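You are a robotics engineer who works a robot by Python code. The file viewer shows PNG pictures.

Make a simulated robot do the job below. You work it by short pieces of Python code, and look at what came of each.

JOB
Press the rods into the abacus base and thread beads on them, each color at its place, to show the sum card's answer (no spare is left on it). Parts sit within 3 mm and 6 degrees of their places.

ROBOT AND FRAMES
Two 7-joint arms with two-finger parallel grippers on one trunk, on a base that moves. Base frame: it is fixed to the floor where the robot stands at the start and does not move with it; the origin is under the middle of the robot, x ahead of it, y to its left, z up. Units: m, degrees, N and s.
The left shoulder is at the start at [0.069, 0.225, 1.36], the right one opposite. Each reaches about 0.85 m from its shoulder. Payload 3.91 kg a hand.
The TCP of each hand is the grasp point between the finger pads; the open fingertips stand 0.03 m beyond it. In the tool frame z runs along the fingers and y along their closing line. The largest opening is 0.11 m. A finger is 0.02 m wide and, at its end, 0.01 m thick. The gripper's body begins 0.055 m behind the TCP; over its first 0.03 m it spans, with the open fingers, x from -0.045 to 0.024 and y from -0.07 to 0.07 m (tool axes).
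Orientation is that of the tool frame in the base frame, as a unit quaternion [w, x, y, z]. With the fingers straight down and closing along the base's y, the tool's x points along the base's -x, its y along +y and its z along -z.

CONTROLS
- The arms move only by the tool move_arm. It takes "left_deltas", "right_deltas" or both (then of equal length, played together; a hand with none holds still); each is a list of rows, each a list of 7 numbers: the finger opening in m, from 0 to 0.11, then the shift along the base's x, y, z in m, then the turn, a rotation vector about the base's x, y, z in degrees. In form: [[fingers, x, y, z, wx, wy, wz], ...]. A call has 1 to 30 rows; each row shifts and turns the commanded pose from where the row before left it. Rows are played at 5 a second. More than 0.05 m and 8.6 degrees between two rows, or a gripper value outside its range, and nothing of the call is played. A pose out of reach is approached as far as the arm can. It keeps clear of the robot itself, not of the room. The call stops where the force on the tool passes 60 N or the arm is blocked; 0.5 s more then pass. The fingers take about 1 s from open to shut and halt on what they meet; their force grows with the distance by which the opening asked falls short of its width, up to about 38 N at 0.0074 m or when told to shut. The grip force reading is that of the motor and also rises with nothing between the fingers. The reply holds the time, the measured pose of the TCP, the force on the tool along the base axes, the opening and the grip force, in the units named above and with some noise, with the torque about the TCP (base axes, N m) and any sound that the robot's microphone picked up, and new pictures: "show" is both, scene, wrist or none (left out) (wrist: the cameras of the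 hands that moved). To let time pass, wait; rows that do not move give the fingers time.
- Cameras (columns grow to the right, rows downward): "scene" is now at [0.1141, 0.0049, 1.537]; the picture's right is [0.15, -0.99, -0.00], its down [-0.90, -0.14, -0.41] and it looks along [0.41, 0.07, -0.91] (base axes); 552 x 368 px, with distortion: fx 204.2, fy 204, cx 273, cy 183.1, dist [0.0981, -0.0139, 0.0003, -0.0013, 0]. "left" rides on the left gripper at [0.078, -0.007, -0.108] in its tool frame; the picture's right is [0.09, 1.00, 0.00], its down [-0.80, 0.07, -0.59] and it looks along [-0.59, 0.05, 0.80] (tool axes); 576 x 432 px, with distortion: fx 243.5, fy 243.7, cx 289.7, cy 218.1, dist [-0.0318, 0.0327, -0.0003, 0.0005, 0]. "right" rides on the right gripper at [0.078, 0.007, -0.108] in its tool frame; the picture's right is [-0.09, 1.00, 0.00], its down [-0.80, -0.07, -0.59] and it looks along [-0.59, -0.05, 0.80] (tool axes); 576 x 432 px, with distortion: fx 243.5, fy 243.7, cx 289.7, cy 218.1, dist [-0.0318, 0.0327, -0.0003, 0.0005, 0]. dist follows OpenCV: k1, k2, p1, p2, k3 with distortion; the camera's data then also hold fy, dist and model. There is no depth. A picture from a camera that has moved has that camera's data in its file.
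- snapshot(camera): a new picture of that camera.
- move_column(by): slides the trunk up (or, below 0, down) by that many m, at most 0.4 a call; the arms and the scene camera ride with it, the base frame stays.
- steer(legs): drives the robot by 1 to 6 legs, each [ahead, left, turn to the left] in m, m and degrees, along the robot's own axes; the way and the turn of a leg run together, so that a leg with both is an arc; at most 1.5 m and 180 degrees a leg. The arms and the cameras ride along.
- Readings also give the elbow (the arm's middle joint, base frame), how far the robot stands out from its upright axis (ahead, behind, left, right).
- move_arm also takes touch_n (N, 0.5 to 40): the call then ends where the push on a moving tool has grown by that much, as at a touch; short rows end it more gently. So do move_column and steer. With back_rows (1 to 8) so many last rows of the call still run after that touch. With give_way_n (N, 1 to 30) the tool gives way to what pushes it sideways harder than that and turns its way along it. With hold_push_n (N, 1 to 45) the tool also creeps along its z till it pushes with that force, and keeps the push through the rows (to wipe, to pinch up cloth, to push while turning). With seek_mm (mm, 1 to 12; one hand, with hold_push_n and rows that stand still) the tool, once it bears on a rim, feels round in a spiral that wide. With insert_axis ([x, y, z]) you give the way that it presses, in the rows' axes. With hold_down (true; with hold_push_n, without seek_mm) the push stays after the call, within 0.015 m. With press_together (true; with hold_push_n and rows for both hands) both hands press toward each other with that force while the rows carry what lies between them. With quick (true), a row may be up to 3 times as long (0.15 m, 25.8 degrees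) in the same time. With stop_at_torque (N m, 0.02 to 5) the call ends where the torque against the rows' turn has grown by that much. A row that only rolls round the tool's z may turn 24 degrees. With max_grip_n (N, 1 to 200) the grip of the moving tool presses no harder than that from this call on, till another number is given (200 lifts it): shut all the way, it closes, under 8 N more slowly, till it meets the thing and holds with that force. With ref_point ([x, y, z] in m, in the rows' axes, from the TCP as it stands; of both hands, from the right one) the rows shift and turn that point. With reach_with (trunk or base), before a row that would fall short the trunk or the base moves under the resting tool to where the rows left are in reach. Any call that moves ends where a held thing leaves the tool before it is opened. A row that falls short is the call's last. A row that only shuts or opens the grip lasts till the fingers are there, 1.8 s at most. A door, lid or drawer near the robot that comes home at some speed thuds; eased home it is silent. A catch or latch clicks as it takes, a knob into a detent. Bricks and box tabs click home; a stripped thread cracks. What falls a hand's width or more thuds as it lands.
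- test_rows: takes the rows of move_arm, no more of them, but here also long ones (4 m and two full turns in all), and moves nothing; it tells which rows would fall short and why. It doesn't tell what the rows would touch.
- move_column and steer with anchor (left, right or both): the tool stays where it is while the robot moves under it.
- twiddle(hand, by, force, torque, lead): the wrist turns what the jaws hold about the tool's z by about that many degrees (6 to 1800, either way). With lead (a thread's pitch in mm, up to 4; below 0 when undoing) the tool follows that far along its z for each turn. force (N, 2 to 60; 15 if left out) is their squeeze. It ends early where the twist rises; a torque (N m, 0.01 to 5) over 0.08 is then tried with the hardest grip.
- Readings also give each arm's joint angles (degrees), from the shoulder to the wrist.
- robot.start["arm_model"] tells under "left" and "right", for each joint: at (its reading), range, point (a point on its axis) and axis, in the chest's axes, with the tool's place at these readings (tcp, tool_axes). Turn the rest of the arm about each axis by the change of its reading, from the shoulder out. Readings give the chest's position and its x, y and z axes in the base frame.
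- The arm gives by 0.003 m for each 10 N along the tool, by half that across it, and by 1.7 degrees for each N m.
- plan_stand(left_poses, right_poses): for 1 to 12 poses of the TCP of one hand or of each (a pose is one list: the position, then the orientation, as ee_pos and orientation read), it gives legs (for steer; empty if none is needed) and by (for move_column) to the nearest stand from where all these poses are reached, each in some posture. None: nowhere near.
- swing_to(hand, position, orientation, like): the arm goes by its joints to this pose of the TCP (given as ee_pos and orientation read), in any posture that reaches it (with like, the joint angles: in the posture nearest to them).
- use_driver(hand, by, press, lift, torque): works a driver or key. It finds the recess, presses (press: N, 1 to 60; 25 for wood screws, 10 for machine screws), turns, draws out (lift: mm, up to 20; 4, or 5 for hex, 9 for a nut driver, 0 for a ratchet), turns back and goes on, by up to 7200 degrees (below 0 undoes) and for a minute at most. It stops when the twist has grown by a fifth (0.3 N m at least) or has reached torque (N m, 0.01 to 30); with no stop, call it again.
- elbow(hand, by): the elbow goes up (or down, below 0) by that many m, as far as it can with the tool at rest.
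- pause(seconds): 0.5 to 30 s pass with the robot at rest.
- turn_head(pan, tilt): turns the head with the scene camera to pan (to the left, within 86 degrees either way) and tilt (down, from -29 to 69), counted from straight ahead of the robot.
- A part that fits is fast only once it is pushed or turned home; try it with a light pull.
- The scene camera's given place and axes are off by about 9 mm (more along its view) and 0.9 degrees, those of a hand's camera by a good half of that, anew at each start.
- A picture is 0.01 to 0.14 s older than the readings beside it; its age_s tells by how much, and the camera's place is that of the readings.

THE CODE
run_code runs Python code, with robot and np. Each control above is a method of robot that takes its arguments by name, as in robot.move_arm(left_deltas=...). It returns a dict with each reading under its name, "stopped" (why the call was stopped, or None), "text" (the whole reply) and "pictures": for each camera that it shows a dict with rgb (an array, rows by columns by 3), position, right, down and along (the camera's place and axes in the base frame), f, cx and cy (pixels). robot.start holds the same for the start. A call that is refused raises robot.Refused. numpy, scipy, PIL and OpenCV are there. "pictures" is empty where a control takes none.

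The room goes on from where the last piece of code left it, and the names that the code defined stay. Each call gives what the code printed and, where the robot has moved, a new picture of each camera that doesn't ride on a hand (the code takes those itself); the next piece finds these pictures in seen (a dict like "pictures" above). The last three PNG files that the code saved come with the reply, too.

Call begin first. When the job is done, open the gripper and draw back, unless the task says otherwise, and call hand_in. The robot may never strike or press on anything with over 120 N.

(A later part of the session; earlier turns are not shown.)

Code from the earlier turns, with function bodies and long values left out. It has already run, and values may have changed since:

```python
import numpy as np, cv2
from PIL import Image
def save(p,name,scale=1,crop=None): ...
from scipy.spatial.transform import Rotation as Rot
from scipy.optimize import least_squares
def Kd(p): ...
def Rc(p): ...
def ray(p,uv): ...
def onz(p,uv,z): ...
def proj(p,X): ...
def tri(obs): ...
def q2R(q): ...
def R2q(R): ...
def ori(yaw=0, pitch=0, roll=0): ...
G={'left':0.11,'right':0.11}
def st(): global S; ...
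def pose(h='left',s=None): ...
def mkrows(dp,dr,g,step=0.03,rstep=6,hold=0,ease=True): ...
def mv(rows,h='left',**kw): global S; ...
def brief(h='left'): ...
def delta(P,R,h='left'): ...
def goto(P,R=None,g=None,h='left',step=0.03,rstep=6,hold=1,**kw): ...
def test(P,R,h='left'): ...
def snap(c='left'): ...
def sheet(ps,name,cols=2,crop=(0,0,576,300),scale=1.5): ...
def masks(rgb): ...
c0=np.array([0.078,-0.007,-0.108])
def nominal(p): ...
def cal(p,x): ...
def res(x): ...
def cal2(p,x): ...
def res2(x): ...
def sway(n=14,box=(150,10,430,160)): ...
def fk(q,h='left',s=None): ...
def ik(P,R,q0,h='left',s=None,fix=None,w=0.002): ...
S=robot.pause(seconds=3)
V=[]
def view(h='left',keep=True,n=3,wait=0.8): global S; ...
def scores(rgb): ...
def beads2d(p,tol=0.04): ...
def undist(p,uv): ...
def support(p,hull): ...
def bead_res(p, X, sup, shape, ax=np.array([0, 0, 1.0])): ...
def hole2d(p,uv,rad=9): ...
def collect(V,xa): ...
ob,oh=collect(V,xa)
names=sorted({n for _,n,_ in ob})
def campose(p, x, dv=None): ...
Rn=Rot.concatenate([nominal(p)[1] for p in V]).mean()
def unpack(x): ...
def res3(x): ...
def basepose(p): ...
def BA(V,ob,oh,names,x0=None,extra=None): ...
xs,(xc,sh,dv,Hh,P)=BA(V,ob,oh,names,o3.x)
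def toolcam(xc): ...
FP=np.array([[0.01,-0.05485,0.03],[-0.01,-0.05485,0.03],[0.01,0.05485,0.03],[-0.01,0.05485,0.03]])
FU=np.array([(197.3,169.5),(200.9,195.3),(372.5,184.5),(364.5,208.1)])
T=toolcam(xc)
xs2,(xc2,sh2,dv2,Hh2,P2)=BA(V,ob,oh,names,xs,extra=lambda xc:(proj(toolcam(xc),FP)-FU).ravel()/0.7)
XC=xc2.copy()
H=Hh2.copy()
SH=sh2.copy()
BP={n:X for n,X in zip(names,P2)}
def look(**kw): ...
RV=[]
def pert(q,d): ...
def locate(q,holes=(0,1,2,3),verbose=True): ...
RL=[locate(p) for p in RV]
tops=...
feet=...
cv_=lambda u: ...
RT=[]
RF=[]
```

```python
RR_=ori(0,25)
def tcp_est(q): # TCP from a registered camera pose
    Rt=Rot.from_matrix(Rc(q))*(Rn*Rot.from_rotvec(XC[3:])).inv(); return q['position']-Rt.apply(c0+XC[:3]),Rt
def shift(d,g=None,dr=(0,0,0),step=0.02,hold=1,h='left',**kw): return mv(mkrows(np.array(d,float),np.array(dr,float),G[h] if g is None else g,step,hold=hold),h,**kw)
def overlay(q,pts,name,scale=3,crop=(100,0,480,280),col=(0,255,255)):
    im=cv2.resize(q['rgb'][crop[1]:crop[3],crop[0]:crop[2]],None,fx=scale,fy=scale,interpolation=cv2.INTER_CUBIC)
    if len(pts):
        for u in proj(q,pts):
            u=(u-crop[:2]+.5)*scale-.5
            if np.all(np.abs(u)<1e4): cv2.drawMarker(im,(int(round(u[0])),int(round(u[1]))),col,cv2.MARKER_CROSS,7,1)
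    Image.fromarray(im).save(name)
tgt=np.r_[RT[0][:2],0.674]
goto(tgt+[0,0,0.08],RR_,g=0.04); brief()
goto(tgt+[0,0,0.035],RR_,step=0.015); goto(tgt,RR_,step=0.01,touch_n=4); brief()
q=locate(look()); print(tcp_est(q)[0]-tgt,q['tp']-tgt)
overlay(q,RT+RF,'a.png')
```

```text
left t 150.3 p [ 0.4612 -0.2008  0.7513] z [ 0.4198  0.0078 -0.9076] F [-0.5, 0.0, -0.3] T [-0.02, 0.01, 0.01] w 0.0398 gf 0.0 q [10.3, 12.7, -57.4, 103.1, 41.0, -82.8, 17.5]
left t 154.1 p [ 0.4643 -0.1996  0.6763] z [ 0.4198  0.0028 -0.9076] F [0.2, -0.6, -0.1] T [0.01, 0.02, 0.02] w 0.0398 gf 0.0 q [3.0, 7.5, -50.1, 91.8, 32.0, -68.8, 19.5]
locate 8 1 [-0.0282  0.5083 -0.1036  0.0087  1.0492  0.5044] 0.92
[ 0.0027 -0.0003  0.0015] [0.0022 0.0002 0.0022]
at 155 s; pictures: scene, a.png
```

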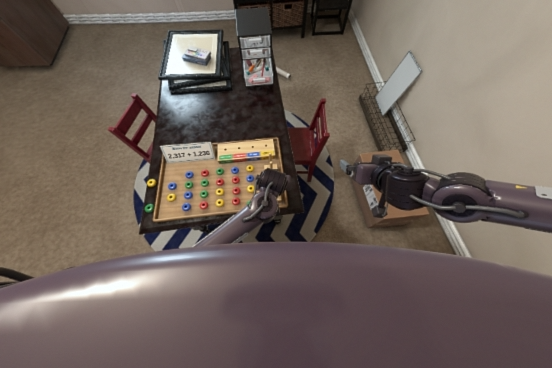

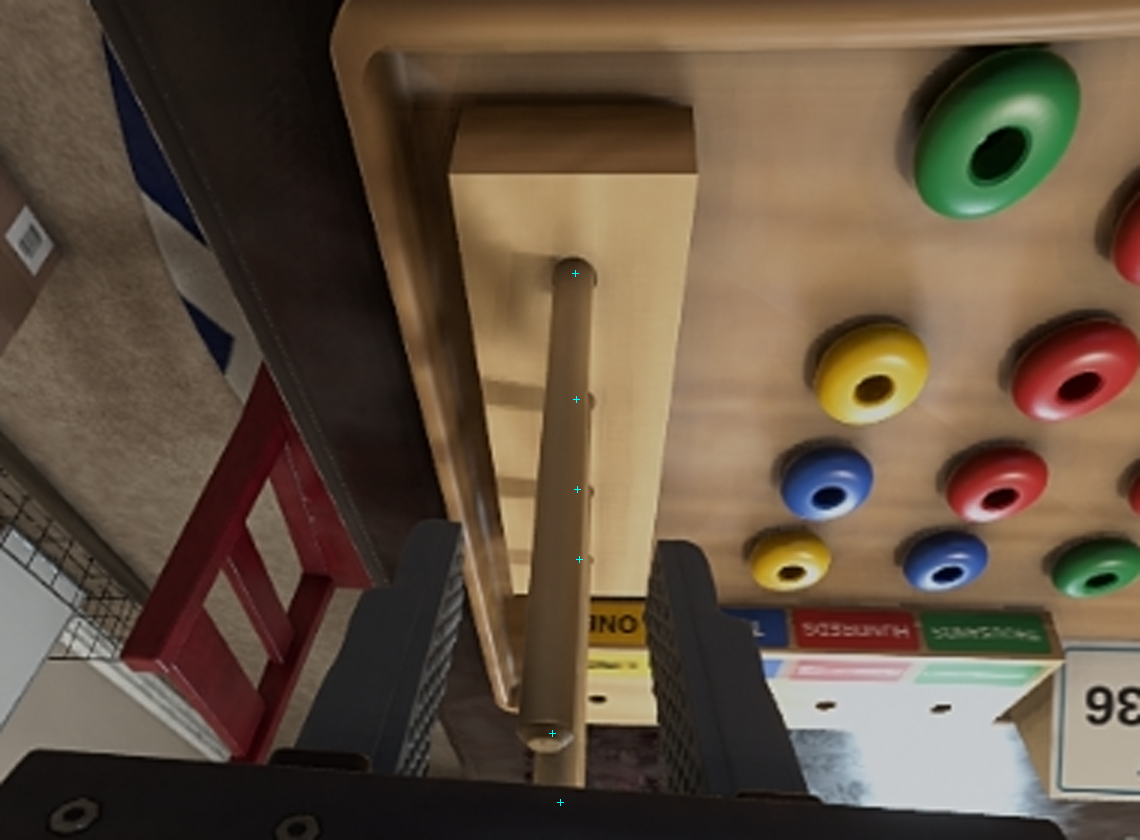

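```python
def px(u,scale=3,crop=(100,0)): return (np.array(u,float)+.5)/scale-.5+crop[:2]
TC=toolcam(XC)
print('top in tool', tcp_est(q)[1].inv().apply(onz(q,px((547,741)),0.6925)-tcp_est(q)[0]))
shift([-0.0025,-0.0005,-0.002],hold=2)
mv([[0.02,0,0,0,0,0,0]]*2); mv([[0.0,0,0,0,0,0,0]]*3); st(); brief(); print(S['left_mean force'])
qg=locate(look()); Pg,Rg_=tcp_est(qg); print(Pg,qg['tp'])
overlay(qg,RT[:1]+RF[:1],'a.png')
shift([0,0,0.04],step=0.005,touch_n=12); st(); brief(); print(S['left_mean force'])
q=locate(look()); overlay(q,RF[:1],'b.png')
```

```text
top in tool [-0.0075 -0.0003 -0.0153]
left t 159.0 p [ 0.4607 -0.2015  0.6727] z [ 0.4219 -0.0048 -0.9066] F [0.4, 0.6, 0.4] T [0.04, 0.02, 0.01] w 0.0083 gf 38.1 q [2.3, 7.6, -50.1, 92.0, 31.6, -68.0, 19.6]
[0.07, -0.13, 0.27]
locate 6 1 [0.0467 0.6993 0.2173 0.5986 0.9066 0.5512] 0.9
[ 0.461  -0.2006  0.6729] [ 0.4608 -0.2015  0.6727]
left t 162.5 p [ 0.4594 -0.1994  0.7138] z [ 0.4162  0.     -0.9093] F [-0.8, 0.6, -0.1] T [-0.01, 0.01, -0.03] w 0.0083 gf 38.0 q [5.1, 10.1, -53.1, 98.5, 36.5, -75.5, 17.5]
[0.38, 0.07, 0.14]
locate 8 3 [ 0.1828  1.5241 -0.2385 -0.3333  0.7333 -1.3325] 0.75
at 163 s; pictures: scene, a.png, b.png
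```

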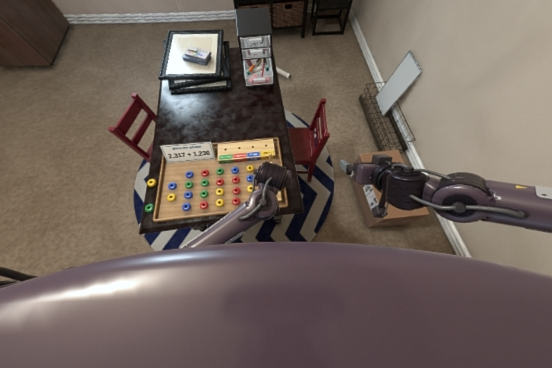

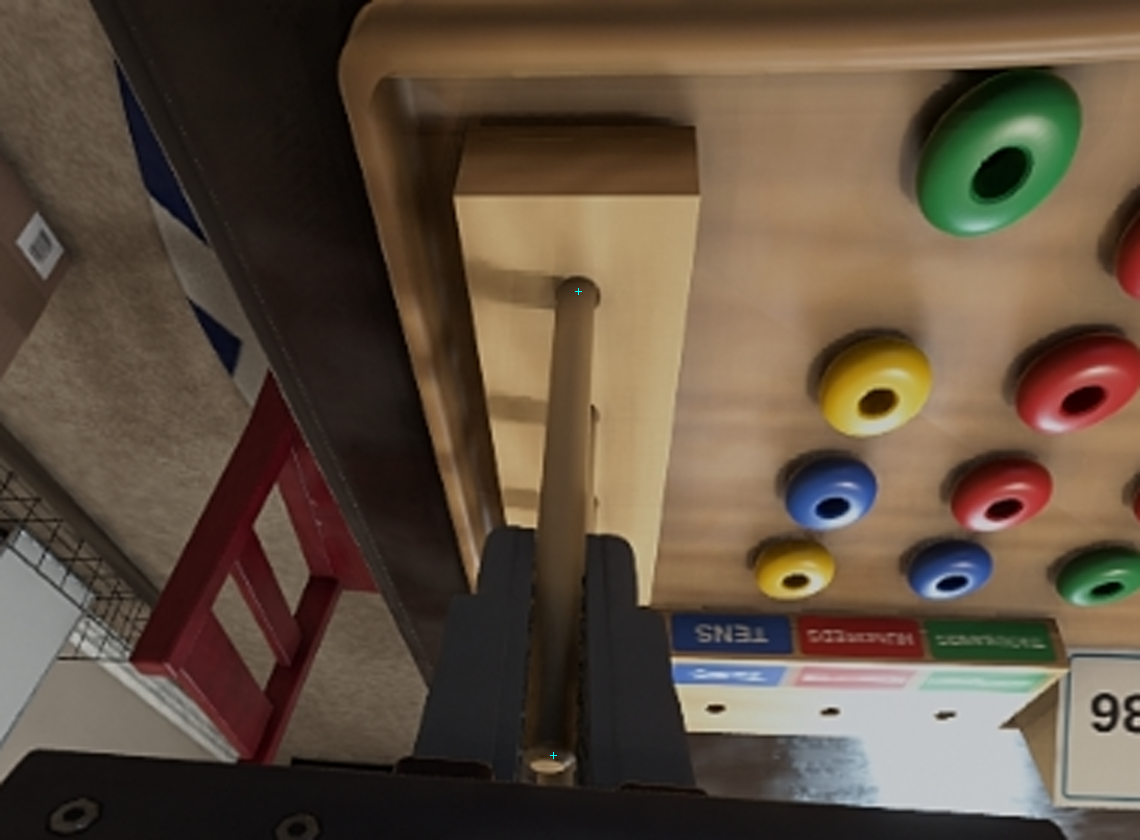

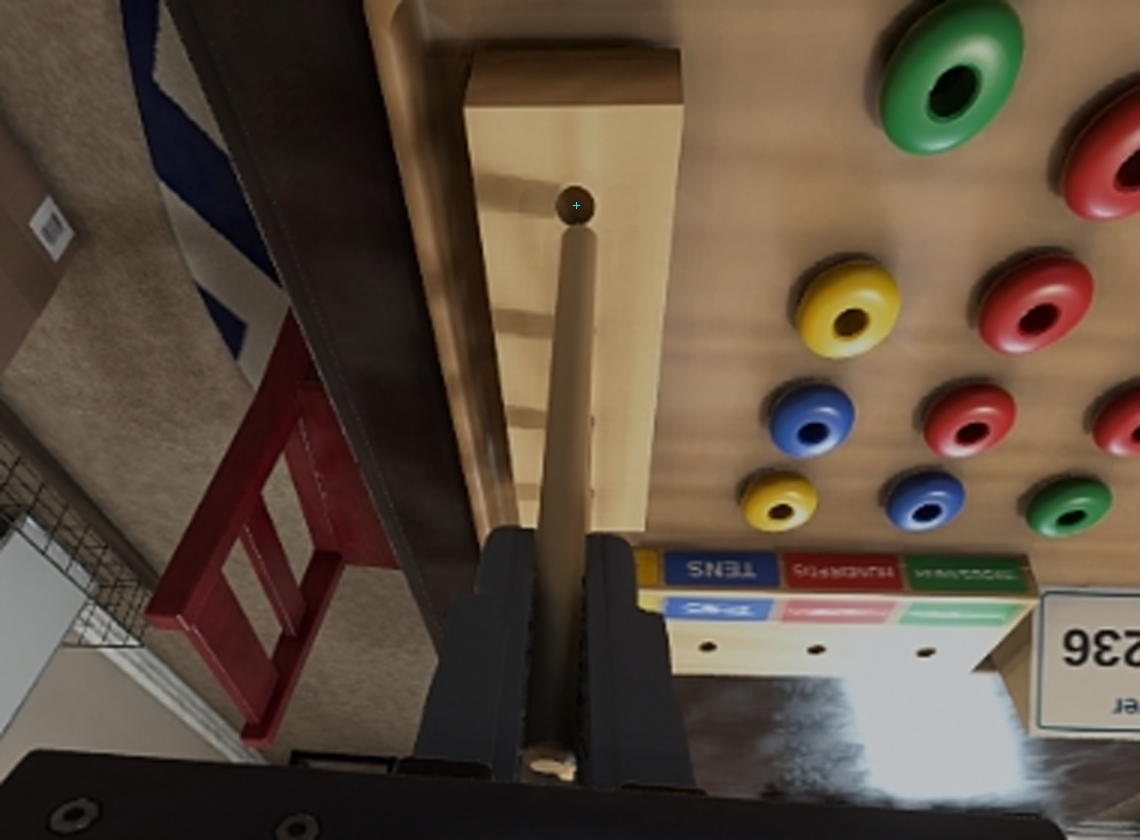

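```python
def totool(q,X): P_,R_=tcp_est(q); return R_.inv().apply(np.array(X)-P_)
def fromtool(q,X): P_,R_=tcp_est(q); return R_.apply(X)+P_
top_t=totool(qg,RT[0]); foot_t=totool(qg,RF[0]); ax_t=(foot_t-top_t)/np.linalg.norm(foot_t-top_t); print(top_t,foot_t,ax_t)
def circle(c,ax,r,n=16):
    u=np.cross(ax,[0,1,0]);u/=np.linalg.norm(u);v=np.cross(ax,u);a=np.linspace(0,2*np.pi,n,endpoint=False); return c+r*(np.outer(np.cos(a),u)+np.outer(np.sin(a),v))
for L in (0.14,0.145,0.15): print(L,proj(TC,top_t+ax_t*L))
save(q,'b.png',14,(265,50,325,110))
overlay(q,fromtool(q,circle(top_t+ax_t*0.14,ax_t,0.0047)),'a.png',14,(265,50,325,110))
```

```text
[-0.0089  0.0009 -0.0172] [0.0441 0.0008 0.0954] [ 0.4264 -0.0008  0.9046]
0.14 [[293.155   84.2094]]
0.145 [[293.3656  80.3906]]
0.15 [[293.5711  76.6636]]
at 163 s; pictures: b.png, a.png
```

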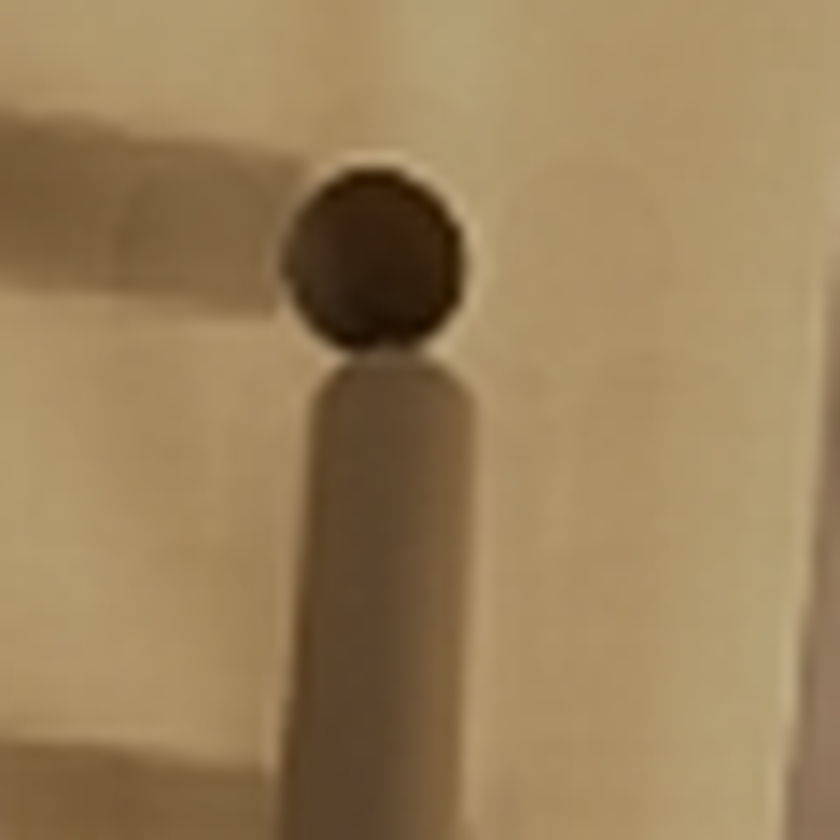

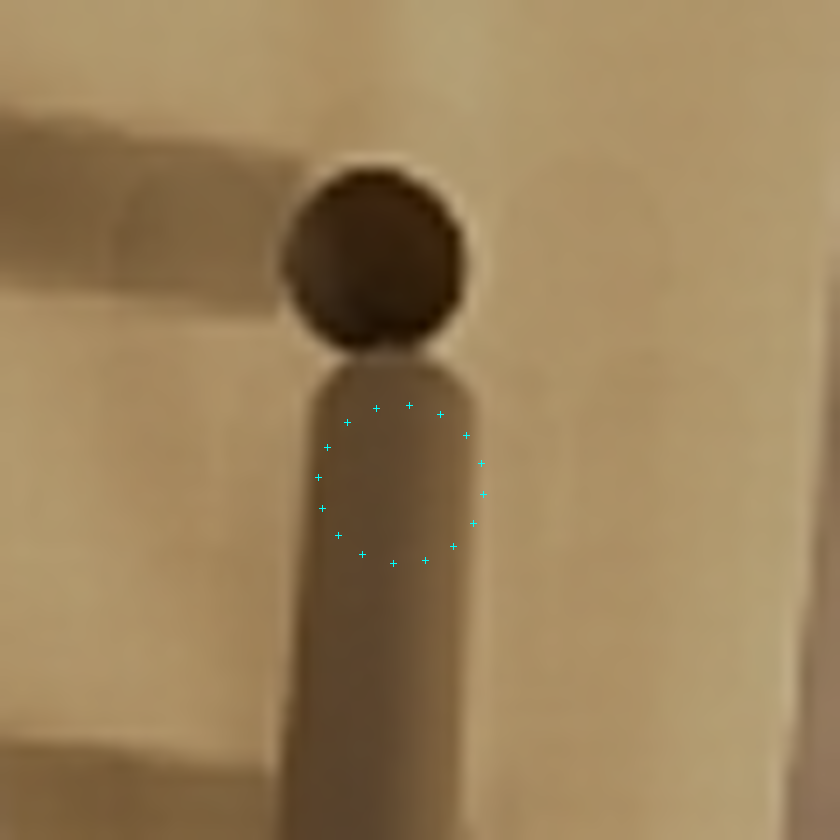

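```python
def rodmodel(qg,j,dy=-0.0005):
    top=totool(qg,RT[j]); foot=totool(qg,RF[j]); top[1]+=dy; foot[1]+=dy; ax=(foot-top)/np.linalg.norm(foot-top); return top,ax
top_t,ax_t=rodmodel(qg,0); LROD=0.147; tip_t=top_t+ax_t*LROD
def align(R,a,b=np.array([0,0,-1.])):
    v=R.apply(a); c=np.cross(v,b); return Rot.from_rotvec(c/max(np.linalg.norm(c),1e-9)*np.arcsin(np.linalg.norm(c)))*R
def go(P,R=None,**kw):
    goto(P,R,**kw); return st()
Rh=align(ori(0,25),ax_t)
shift([0,0.06,0.01]); st()
go(H[0]+[-0.06,0,0.03]-Rh.apply(tip_t),Rh); brief()
go(H[0]+[0,0,0.015]-Rh.apply(tip_t),Rh,step=0.015); brief()
q=locate(look()); tip=fromtool(q,tip_t); print('tip-hole',tip-H[0],'axis',tcp_est(q)[1].apply(ax_t))
overlay(q,np.r_[H,[tip]],'a.png'); save(q,'b.png',14,(265,50,325,110))
```

```text
left t 168.5 p [0.6258 0.0192 0.7255] z [ 0.4198 -0.0024 -0.9076] F [0.9, -0.7, -0.5] T [-0.01, -0.01, 0.0] w 0.0083 gf 38.2 q [13.0, -2.2, 2.8, 81.4, 1.5, -70.1, -4.4]
left t 170.6 p [0.6852 0.0206 0.7124] z [ 0.429  -0.002  -0.9033] F [-0.2, 0.7, 0.4] T [0.02, -0.03, -0.02] w 0.0083 gf 37.7 q [25.2, -1.5, 3.1, 62.9, 0.8, -63.3, -3.7]
locate 0 3 [-0.344  -0.7987 -0.224  -0.1812  0.3898 -0.7321] 0.44
tip-hole [-0.0012 -0.0001  0.0161] axis [ 0.0019 -0.0043 -1.    ]
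at 171 s; pictures: scene, a.png, b.png
```

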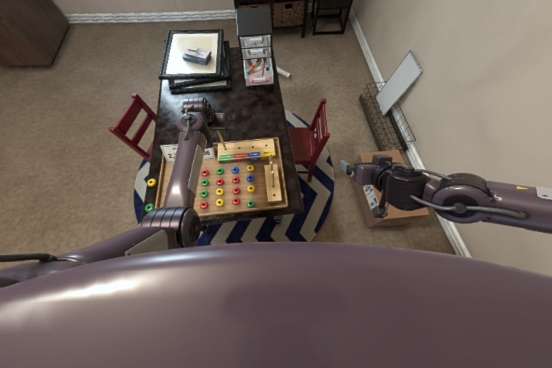

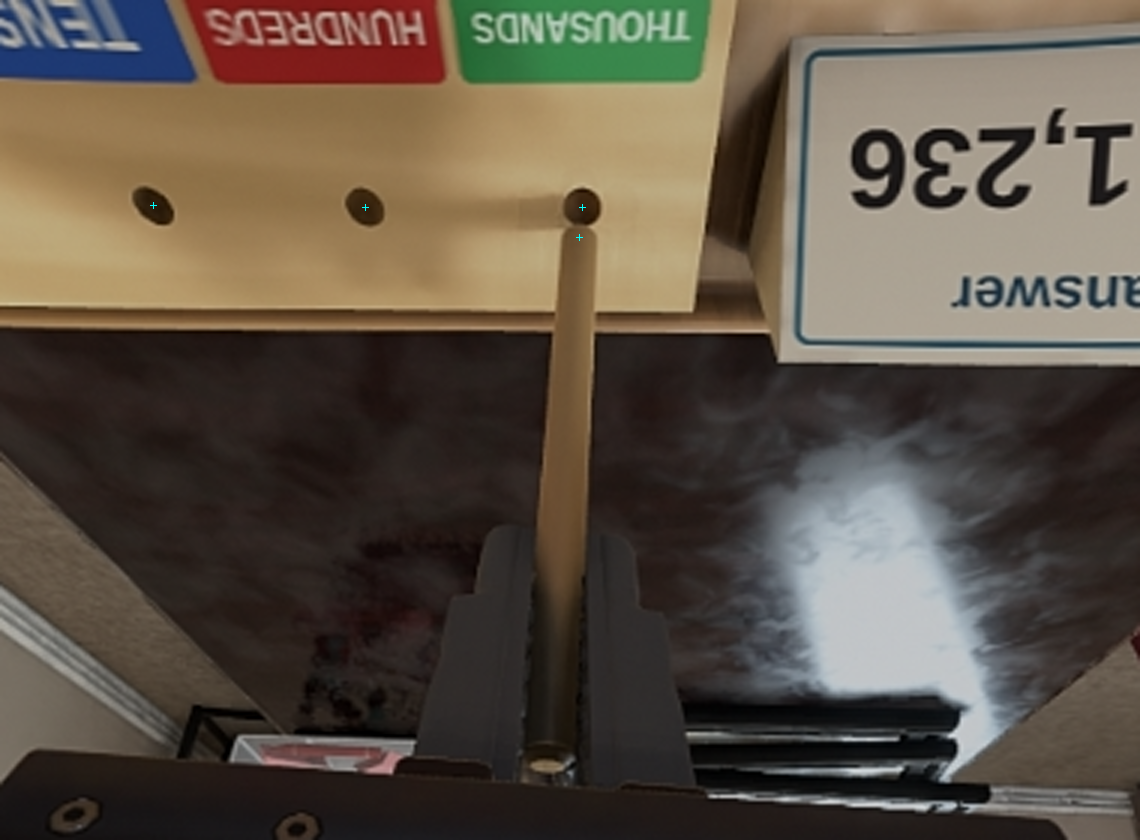

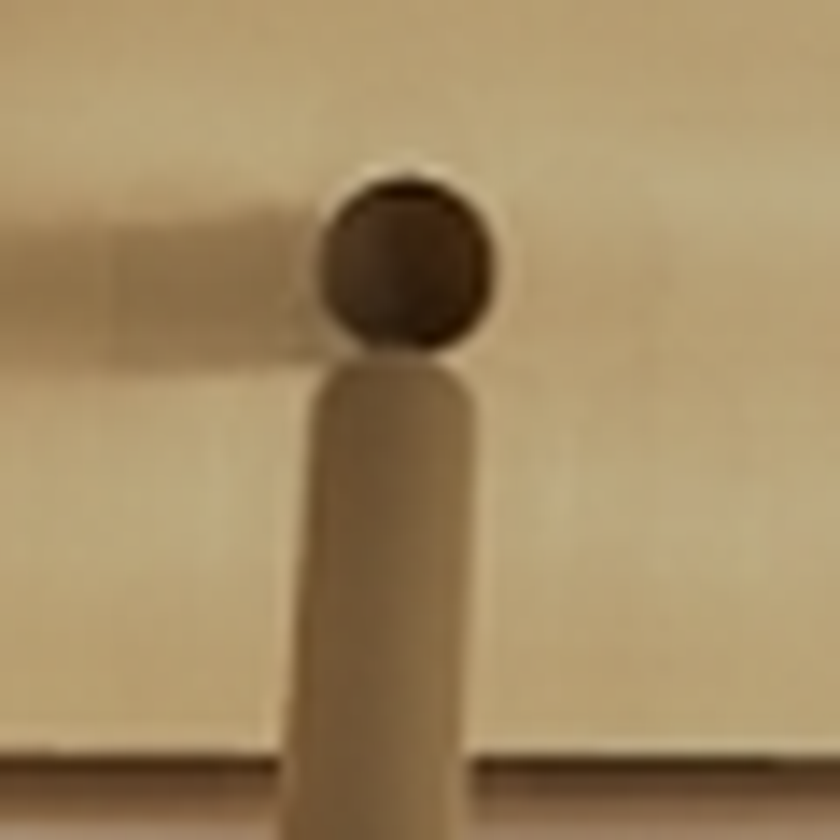

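```python
def tiperr(j,show=True):
    q=locate(look(),holes=[k for k in range(4) if k not in DONE],verbose=False); tip=fromtool(q,tip_t); e=tip-H[j]
    if show: print('tip-hole mm',e*1000,'tilt',np.degrees(tcp_est(q)[1].apply(ax_t)[:2]),'F',S['left_mean force'])
    return e,q
DONE=[]
shift([0.0012,0.0001,-0.012],step=0.005); DONE=[0]; e,q=tiperr(0)
if np.linalg.norm(e[:2])>0.0006: shift([-e[0],-e[1],0]); e,q=tiperr(0)
save(q,'a.png',14,(265,50,325,110))
shift([0,0,-0.016],step=0.0015,touch_n=3); print(S['text'][:600]); e,q=tiperr(0)
save(q,'b.png',14,(265,50,325,110))
```

```text
tip-hole mm [-0.5555  0.9377  2.9999] tilt [ 0.1217 -0.2842] F [-0.08, -0.03, -0.16]
tip-hole mm [ 0.2624 -0.8434  2.5692] tilt [ 0.0792 -0.3152] F [0.06, -0.07, -0.47]
STOP: stopped in row 5 (left hand): the force on the tool changed by as much as was asked; the commanded pose now lies on the row's line, as far along as the tool got
clock: 176.1
left_ee_pos: [0.6873, 0.0196, 0.6978]
left_orientation: [0.219, -0.001, 0.976, 0.0]
left_contact_force: [0.6, 0.7, 1.2]
left_torque: [0.05, 0.0, -0.04]
left_grip_width: 0.0083
left_finger_force: 38.3
left_joint angles: [26.1, -1.5, 2.6, 59.3, 1.0, -60.6, -3.4]
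left_elbow: [0.2586, 0.0199, 0.9069]
right_ee_pos: [0.4528, -0.4685, 0.8214]
right_orientation: [0.385, 0.002, 0.923, 0.002]
right_contact_force: [-0.5, -0.5, 0.2]
right_torque: [-0.02, 0.01, 0.0]
right_grip_width: 0.1099
right_finger_force: 0.1
right_joint angles: [83.8, 81.2, -129.4, 132.9, -0.2, -50.5, 95.7]
right_elbow: 
tip-hole mm [ 0.2684 -0.5818  1.0618] tilt [ 0.0273 -0.3586] F [-0.26, -0.14, 1.06]
at 177 s; pictures: scene, a.png, b.png
```

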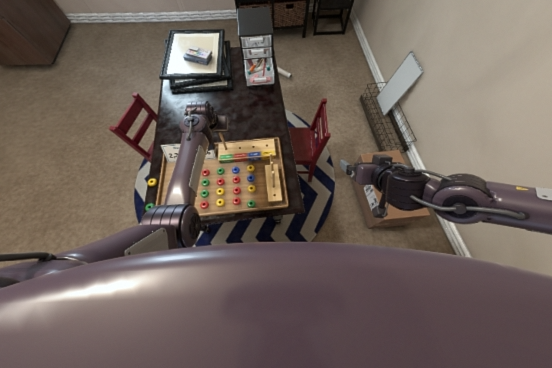

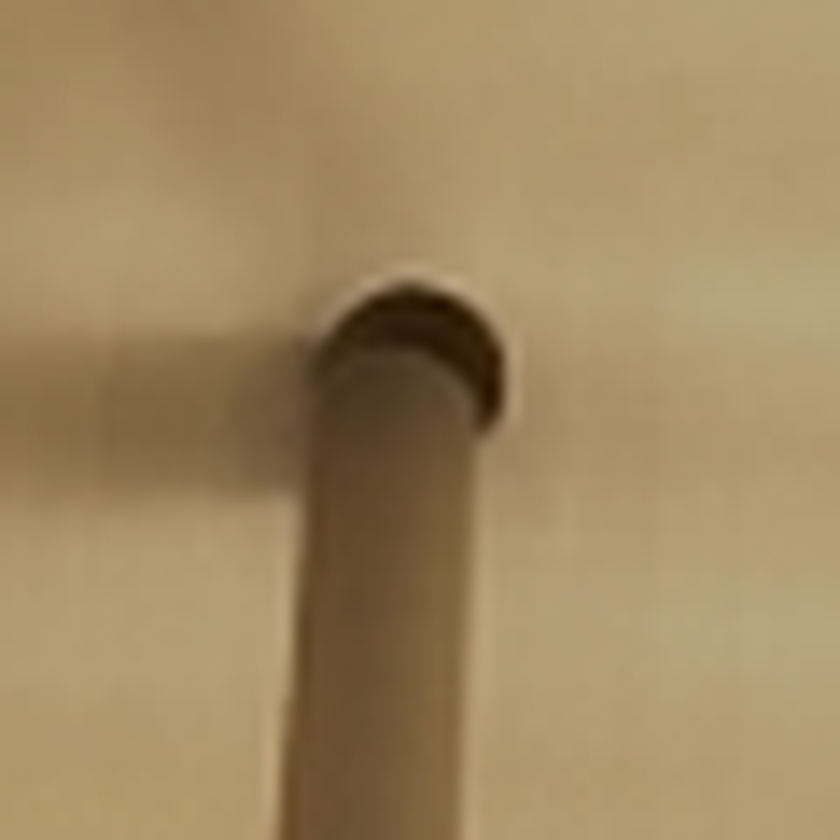

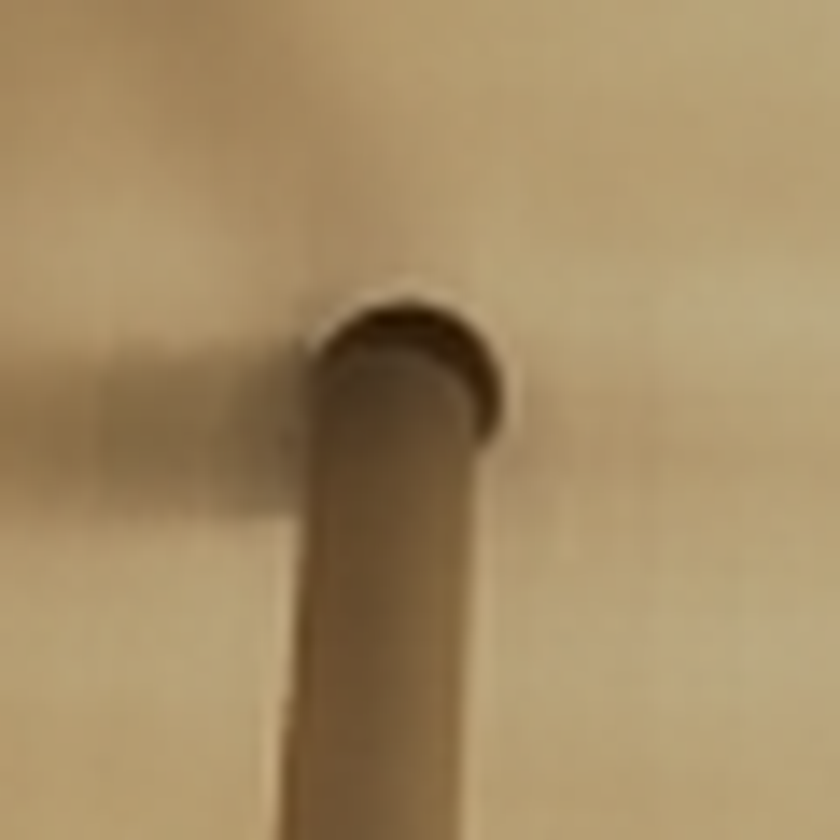

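```python
shift([-0.0005,0.0007,0.0005]); e,q=tiperr(0)
for i in range(3):
    shift([0,0,-0.004],step=0.001,touch_n=6); e,q=tiperr(0); print(S['left_torque'])
    if S['left_mean force'][2]>4: break
save(q,'b.png',14,(265,50,325,110))
```

```text
tip-hole mm [-0.5934 -1.6349  1.1506] tilt [ 0.2047 -0.3577] F [0.17, 0.06, 0.65]
STOP: stopped in row 6 (left hand): the force on the tool changed by as much as was asked; the commanded pose now lies on the row's line, as far along as the tool got
tip-hole mm [-2.1434 -0.0956  0.6794] tilt [ 0.1774 -0.305 ] F [0.47, -0.51, 0.29]
[-0.02, -0.05, -0.01]
tip-hole mm [-2.2202 -0.0517 -2.4798] tilt [ 0.2879 -0.2507] F [1.68, 0.14, 0.3]
[0.04, -0.2, -0.01]
tip-hole mm [-1.8322 -0.0248 -6.5193] tilt [ 0.1681 -0.3303] F [1.38, 0.02, 0.19]
[0.05, -0.17, -0.01]
at 186 s; pictures: scene, b.png
```

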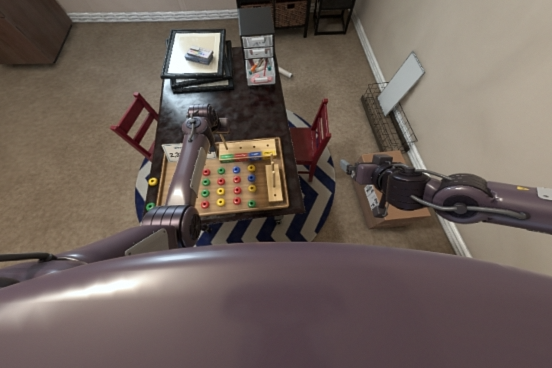

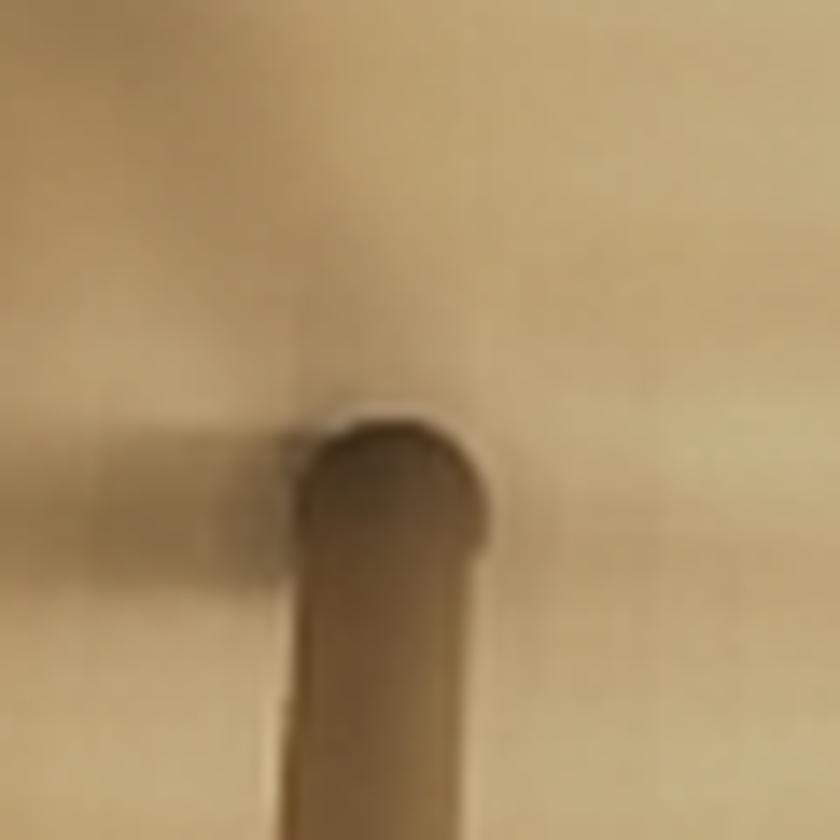

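```python
shift([0.0007,0,0]); e,q=tiperr(0)
for i in range(7):
    shift([0,0,-0.003],step=0.001,touch_n=10); e,q=tiperr(0); print('    ',S['left_torque'],S['left_ee_pos'])
    if S['left_mean force'][2]>8: break
overlay(q,H,'a.png')
```

```text
tip-hole mm [-0.7669 -0.177  -6.7685] tilt [-0.1295 -0.3138] F [-0.07, 0.35, 0.08]
tip-hole mm [-1.4389 -0.3516 -9.1446] tilt [-0.0508 -0.3762] F [-0.01, 0.39, -0.2]
     [-0.01, 0.0, 0.01] [0.686, 0.02, 0.6875]
tip-hole mm [ -0.9312  -0.3044 -12.7173] tilt [-0.1755 -0.1276] F [-0.67, 1.29, -0.28]
     [0.13, 0.05, 0.05] [0.6863, 0.0199, 0.6844]
tip-hole mm [ -1.0854  -0.3918 -15.2074] tilt [-0.2013 -0.0442] F [-0.75, 1.22, -0.46]
     [0.15, 0.12, 0.02] [0.6848, 0.0186, 0.6814]
  ! heard: snap
tip-hole mm [ -0.7437  -0.2712 -17.4591] tilt [-0.1881 -0.0382] F [-1.69, 2.56, 2.57]
     [0.22, 0.09, -0.04] [0.686, 0.0198, 0.6783]
tip-hole mm [ -0.942   -0.1991 -16.7537] tilt [-0.3027 -0.0808] F [-5.9, 3.91, 10.47]
     [0.24, 0.46, -0.02] [0.6878, 0.0202, 0.6794]
at 199 s; pictures: scene, a.png
```

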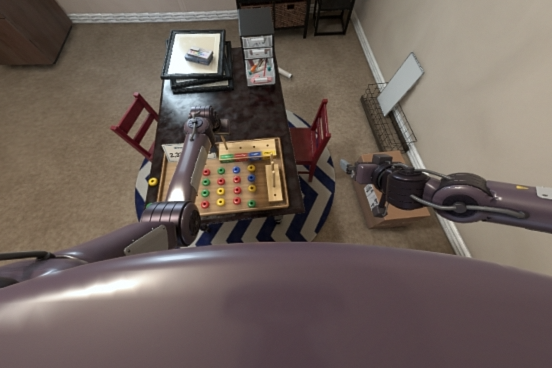

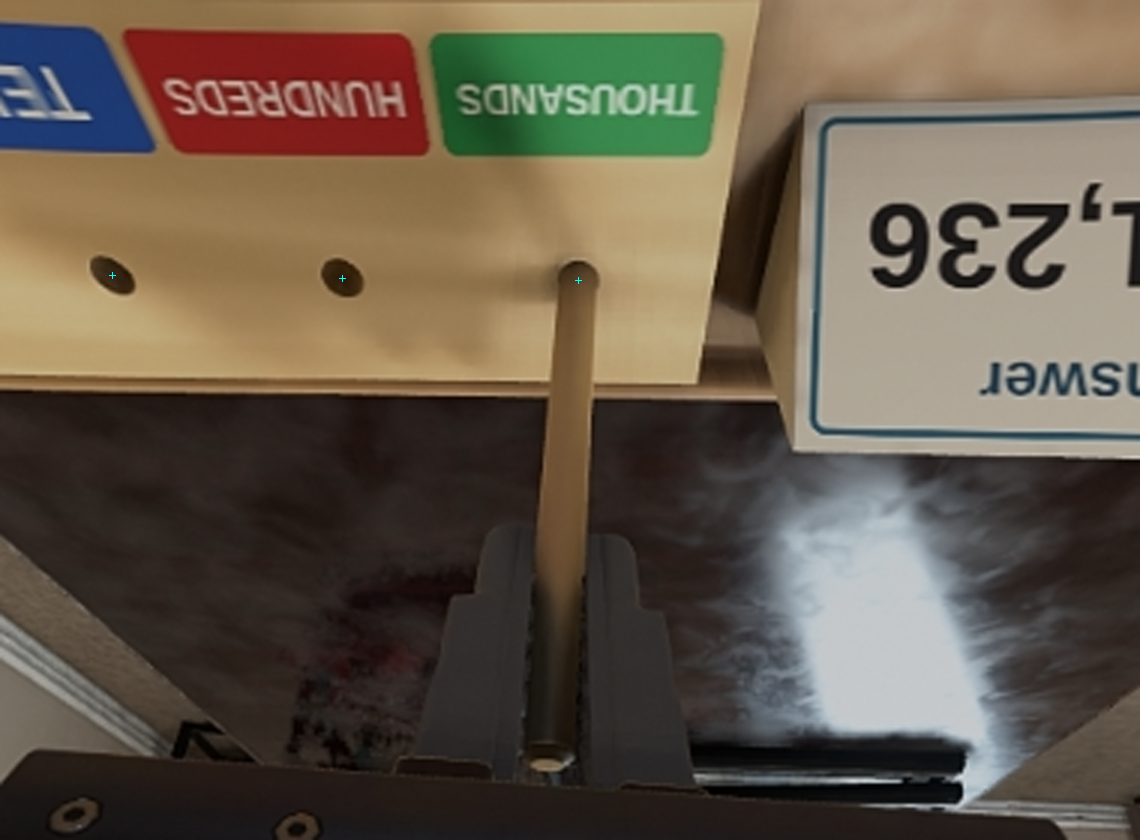

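```python
shift([-0.0003,0.0003,0.003],step=0.001); e,q=tiperr(0)
for i in range(4):
    shift([0,0,0.0006]); e,q=tiperr(0)
    if S['left_mean force'][2]<-1.8: break
```

```text
tip-hole mm [ -0.7946  -0.2229 -16.8033] tilt [-0.1292 -0.1918] F [-1.83, 1.95, 4.06]
tip-hole mm [ -0.7582  -0.196  -16.7782] tilt [-0.1197 -0.2021] F [-1.61, 1.89, 2.36]
tip-hole mm [ -1.2796   0.0129 -16.1526] tilt [ 0.0671 -0.1763] F [0.8, 1.75, 0.28]
tip-hole mm [ -1.2733   0.0507 -16.1186] tilt [ 0.069  -0.2576] F [0.86, 0.12, 0.3]
tip-hole mm [ -1.2802   0.0801 -16.087 ] tilt [ 0.1468 -0.2565] F [0.68, 0.93, -1.95]
at 206 s; pictures: scene
```

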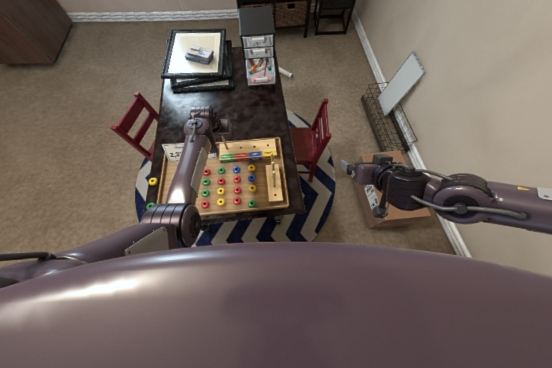

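```python
shift([0,0,-0.0009]); mv([[0.035,0,0,0,0,0,0]]*3); st(); brief()
shift([-0.02,0,0.07],step=0.015); st()
q=locate(look(),holes=(1,2,3)); overlay(q,[H[0]+[0,0,0.13],H[0]],'c.png')
def pickrod(j):
    tgt=np.r_[RT[j][:2],0.674]+[0,-0.0005,0]
    go(tgt+[-0.01,0,0.08],RR_,g=0.035)
    go(tgt+[0,0,0.035],RR_,step=0.015); go(tgt,RR_,step=0.01,touch_n=4)
    q=locate(look(),holes=[k for k in range(4) if k not in DONE]); e=tcp_est(q)[0]-tgt; print('grasp err',e*1000)
    if np.abs(e).max()>0.001: shift(-e,hold=2)
    mv([[0.02,0,0,0,0,0,0]]*2); mv([[0.0,0,0,0,0,0,0]]*3); st(); brief()
    qg=locate(look(),holes=[k for k in range(4) if k not in DONE])
    shift([0,0,0.045],step=0.005,touch_n=8); st(); brief()
    q=locate(look(),holes=[k for k in range(4) if k not in DONE])
    return qg,q
qg,q=pickrod(1)
top_t,ax_t=rodmodel(qg,1); print(top_t,ax_t,proj(TC,top_t+ax_t*0.1455))
overlay(q,RF,'a.png'); overlay(q,fromtool(q,circle(top_t+ax_t*0.1455,ax_t,0.0047)),'b.png',14,(265,50,325,110))
```

```text
left t 208.3 p [0.6856 0.02   0.6791] z [ 0.4294 -0.003  -0.9031] F [-0.6, 1.3, -0.6] T [-0.01, -0.02, 0.01] w 0.0348 gf 0.0 q [26.9, -1.7, 2.2, 55.3, 1.0, -57.3, -3.0]
locate 0 3 [-0.274  -0.4577 -0.0895 -0.115   0.3295 -0.7636] 0.33
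locate 5 1 [-0.1696  1.0324  0.2673  0.1786  0.2853 -0.214 ] 0.89
grasp err [0.8672 0.9142 0.3982]
left t 224.1 p [ 0.5025 -0.1946  0.674 ] z [ 0.4273 -0.0043 -0.9041] F [0.4, -1.0, 0.4] T [-0.04, 0.01, -0.02] w 0.0088 gf 38.5 q [5.8, 4.2, -44.5, 86.5, 24.4, -67.1, 20.6]
locate 5 2 [-0.6021  0.8813 -0.0083  0.1359  0.2909  0.3784] 0.77
left t 227.9 p [ 0.5022 -0.1953  0.7186] z [ 0.4273  0.0004 -0.9041] F [0.1, -0.4, -0.6] T [-0.02, -0.01, -0.03] w 0.0088 gf 38.2 q [7.8, 6.3, -46.8, 93.4, 28.1, -74.6, 18.9]
locate 8 2 [-0.2701  0.8386  0.0835 -0.2558  0.0212 -1.054 ] 0.76
[-0.0073 -0.002  -0.016 ] [ 0.4286 -0.0009  0.9035] [[290.1102  76.7149]]
at 229 s; pictures: scene, c.png, a.png, b.png
```

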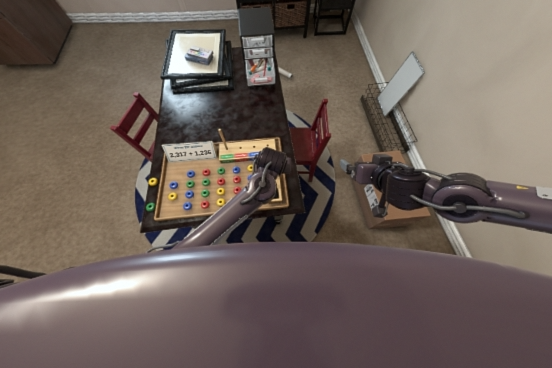

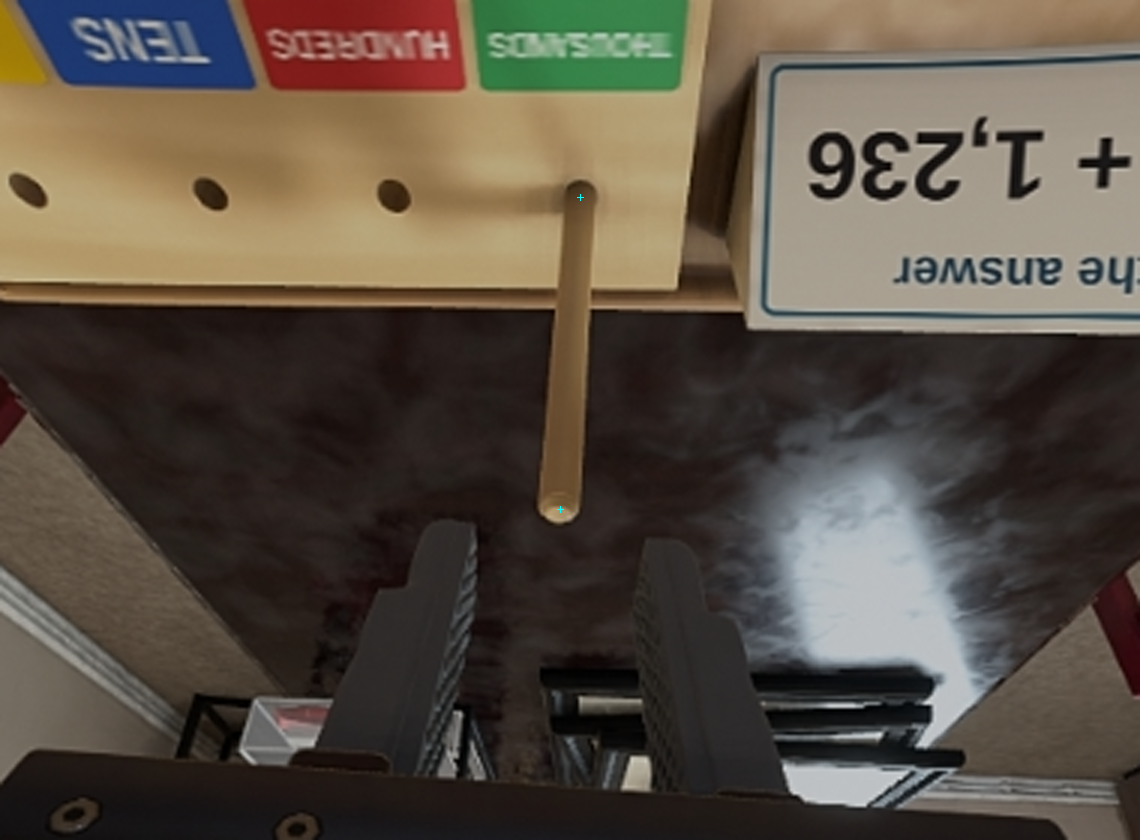

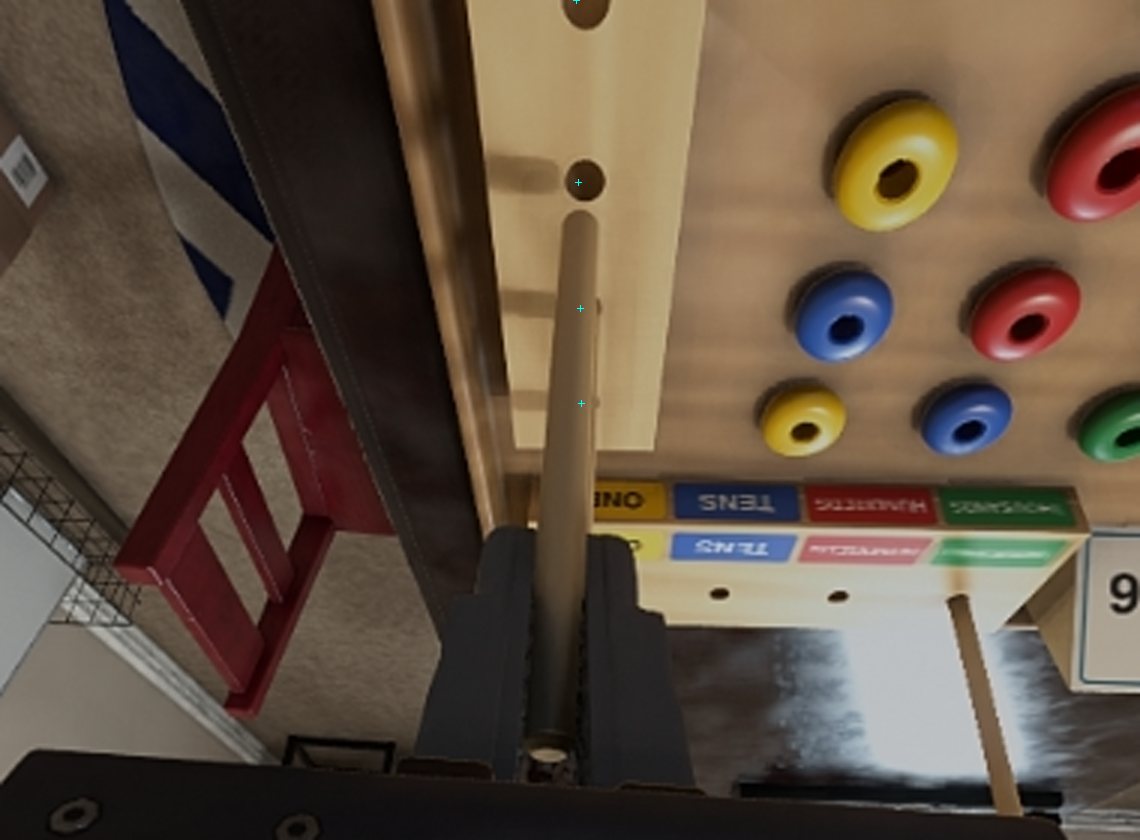

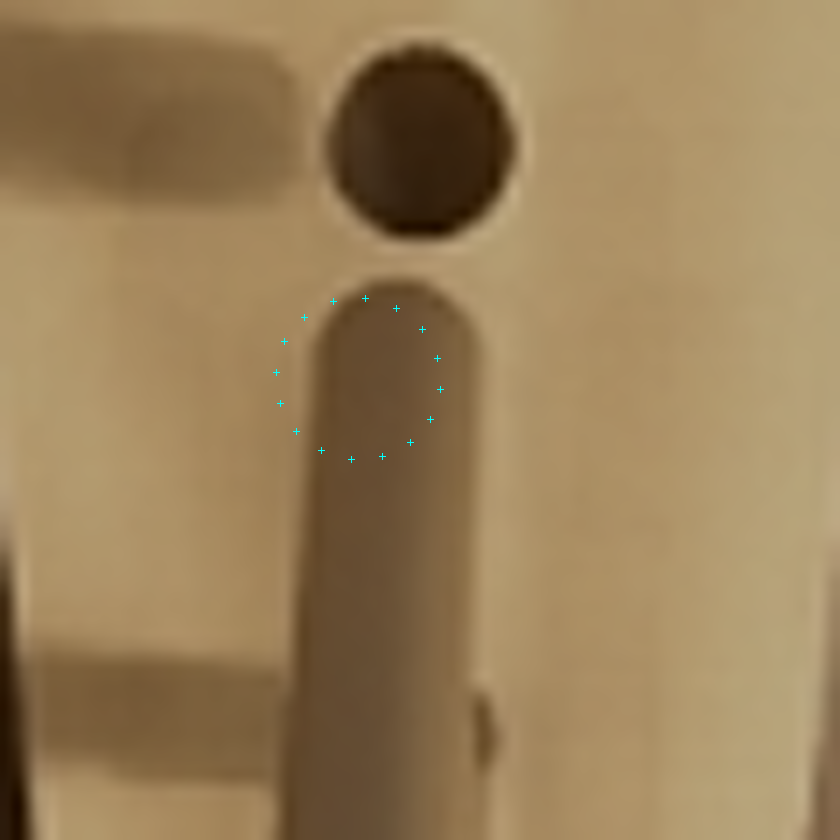

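```python
def fitrod(top,vend):
    top=top.copy(); top[1]=0.0004
    def mk(a): return np.array([np.sin(a),-0.0008,np.cos(a)])
    f=lambda a: proj(TC,circle(top+mk(a[0])*0.1455,mk(a[0]),0.0047,48))[:,1].min()-vend
    a=least_squares(f,[0.44]).x[0]; print('rod angle',np.degrees(a)); return top,mk(a)
top_t,ax_t=fitrod(top_t,69.4); tip_t=top_t+ax_t*LROD
BIAS=np.array([-0.0012,-0.0001,0])
def carry(j):
    Rh=align(ori(0,25),ax_t)
    p,_=pose(); 
    go([0.60,H[j][1] if j<3 else -0.15,0.735],Rh) if j<3 else None
    go(H[j]+[-0.03,0,0.03]-Rh.apply(tip_t),Rh)
    go(H[j]+BIAS+[0,0,0.017]-Rh.apply(tip_t),Rh,step=0.015); brief()
    e,q=tiperr(j); return e,q
shift([0,0.06,0.01]); st()
e,q=carry(1)
overlay(q,np.r_[H,[fromtool(q,tip_t)]],'a.png'); overlay(q,fromtool(q,circle(top_t+ax_t*0.1455,ax_t,0.0047)),'b.png',14,(265,50,325,110))
```

```text
rod angle 25.925677550378833
left t 236.9 p [ 0.6928 -0.0405  0.7127] z [ 0.4404 -0.001  -0.8978] F [-0.2, 0.1, -0.1] T [0.0, -0.01, -0.05] w 0.0088 gf 37.7 q [27.3, -3.1, -6.9, 60.0, 3.4, -61.9, 3.8]
tip-hole mm [-0.8149  0.6397 15.8501] tilt [ 0.1898 -0.2241] F [0.17, -0.16, -0.13]
at 238 s; pictures: scene, a.png, b.png
```

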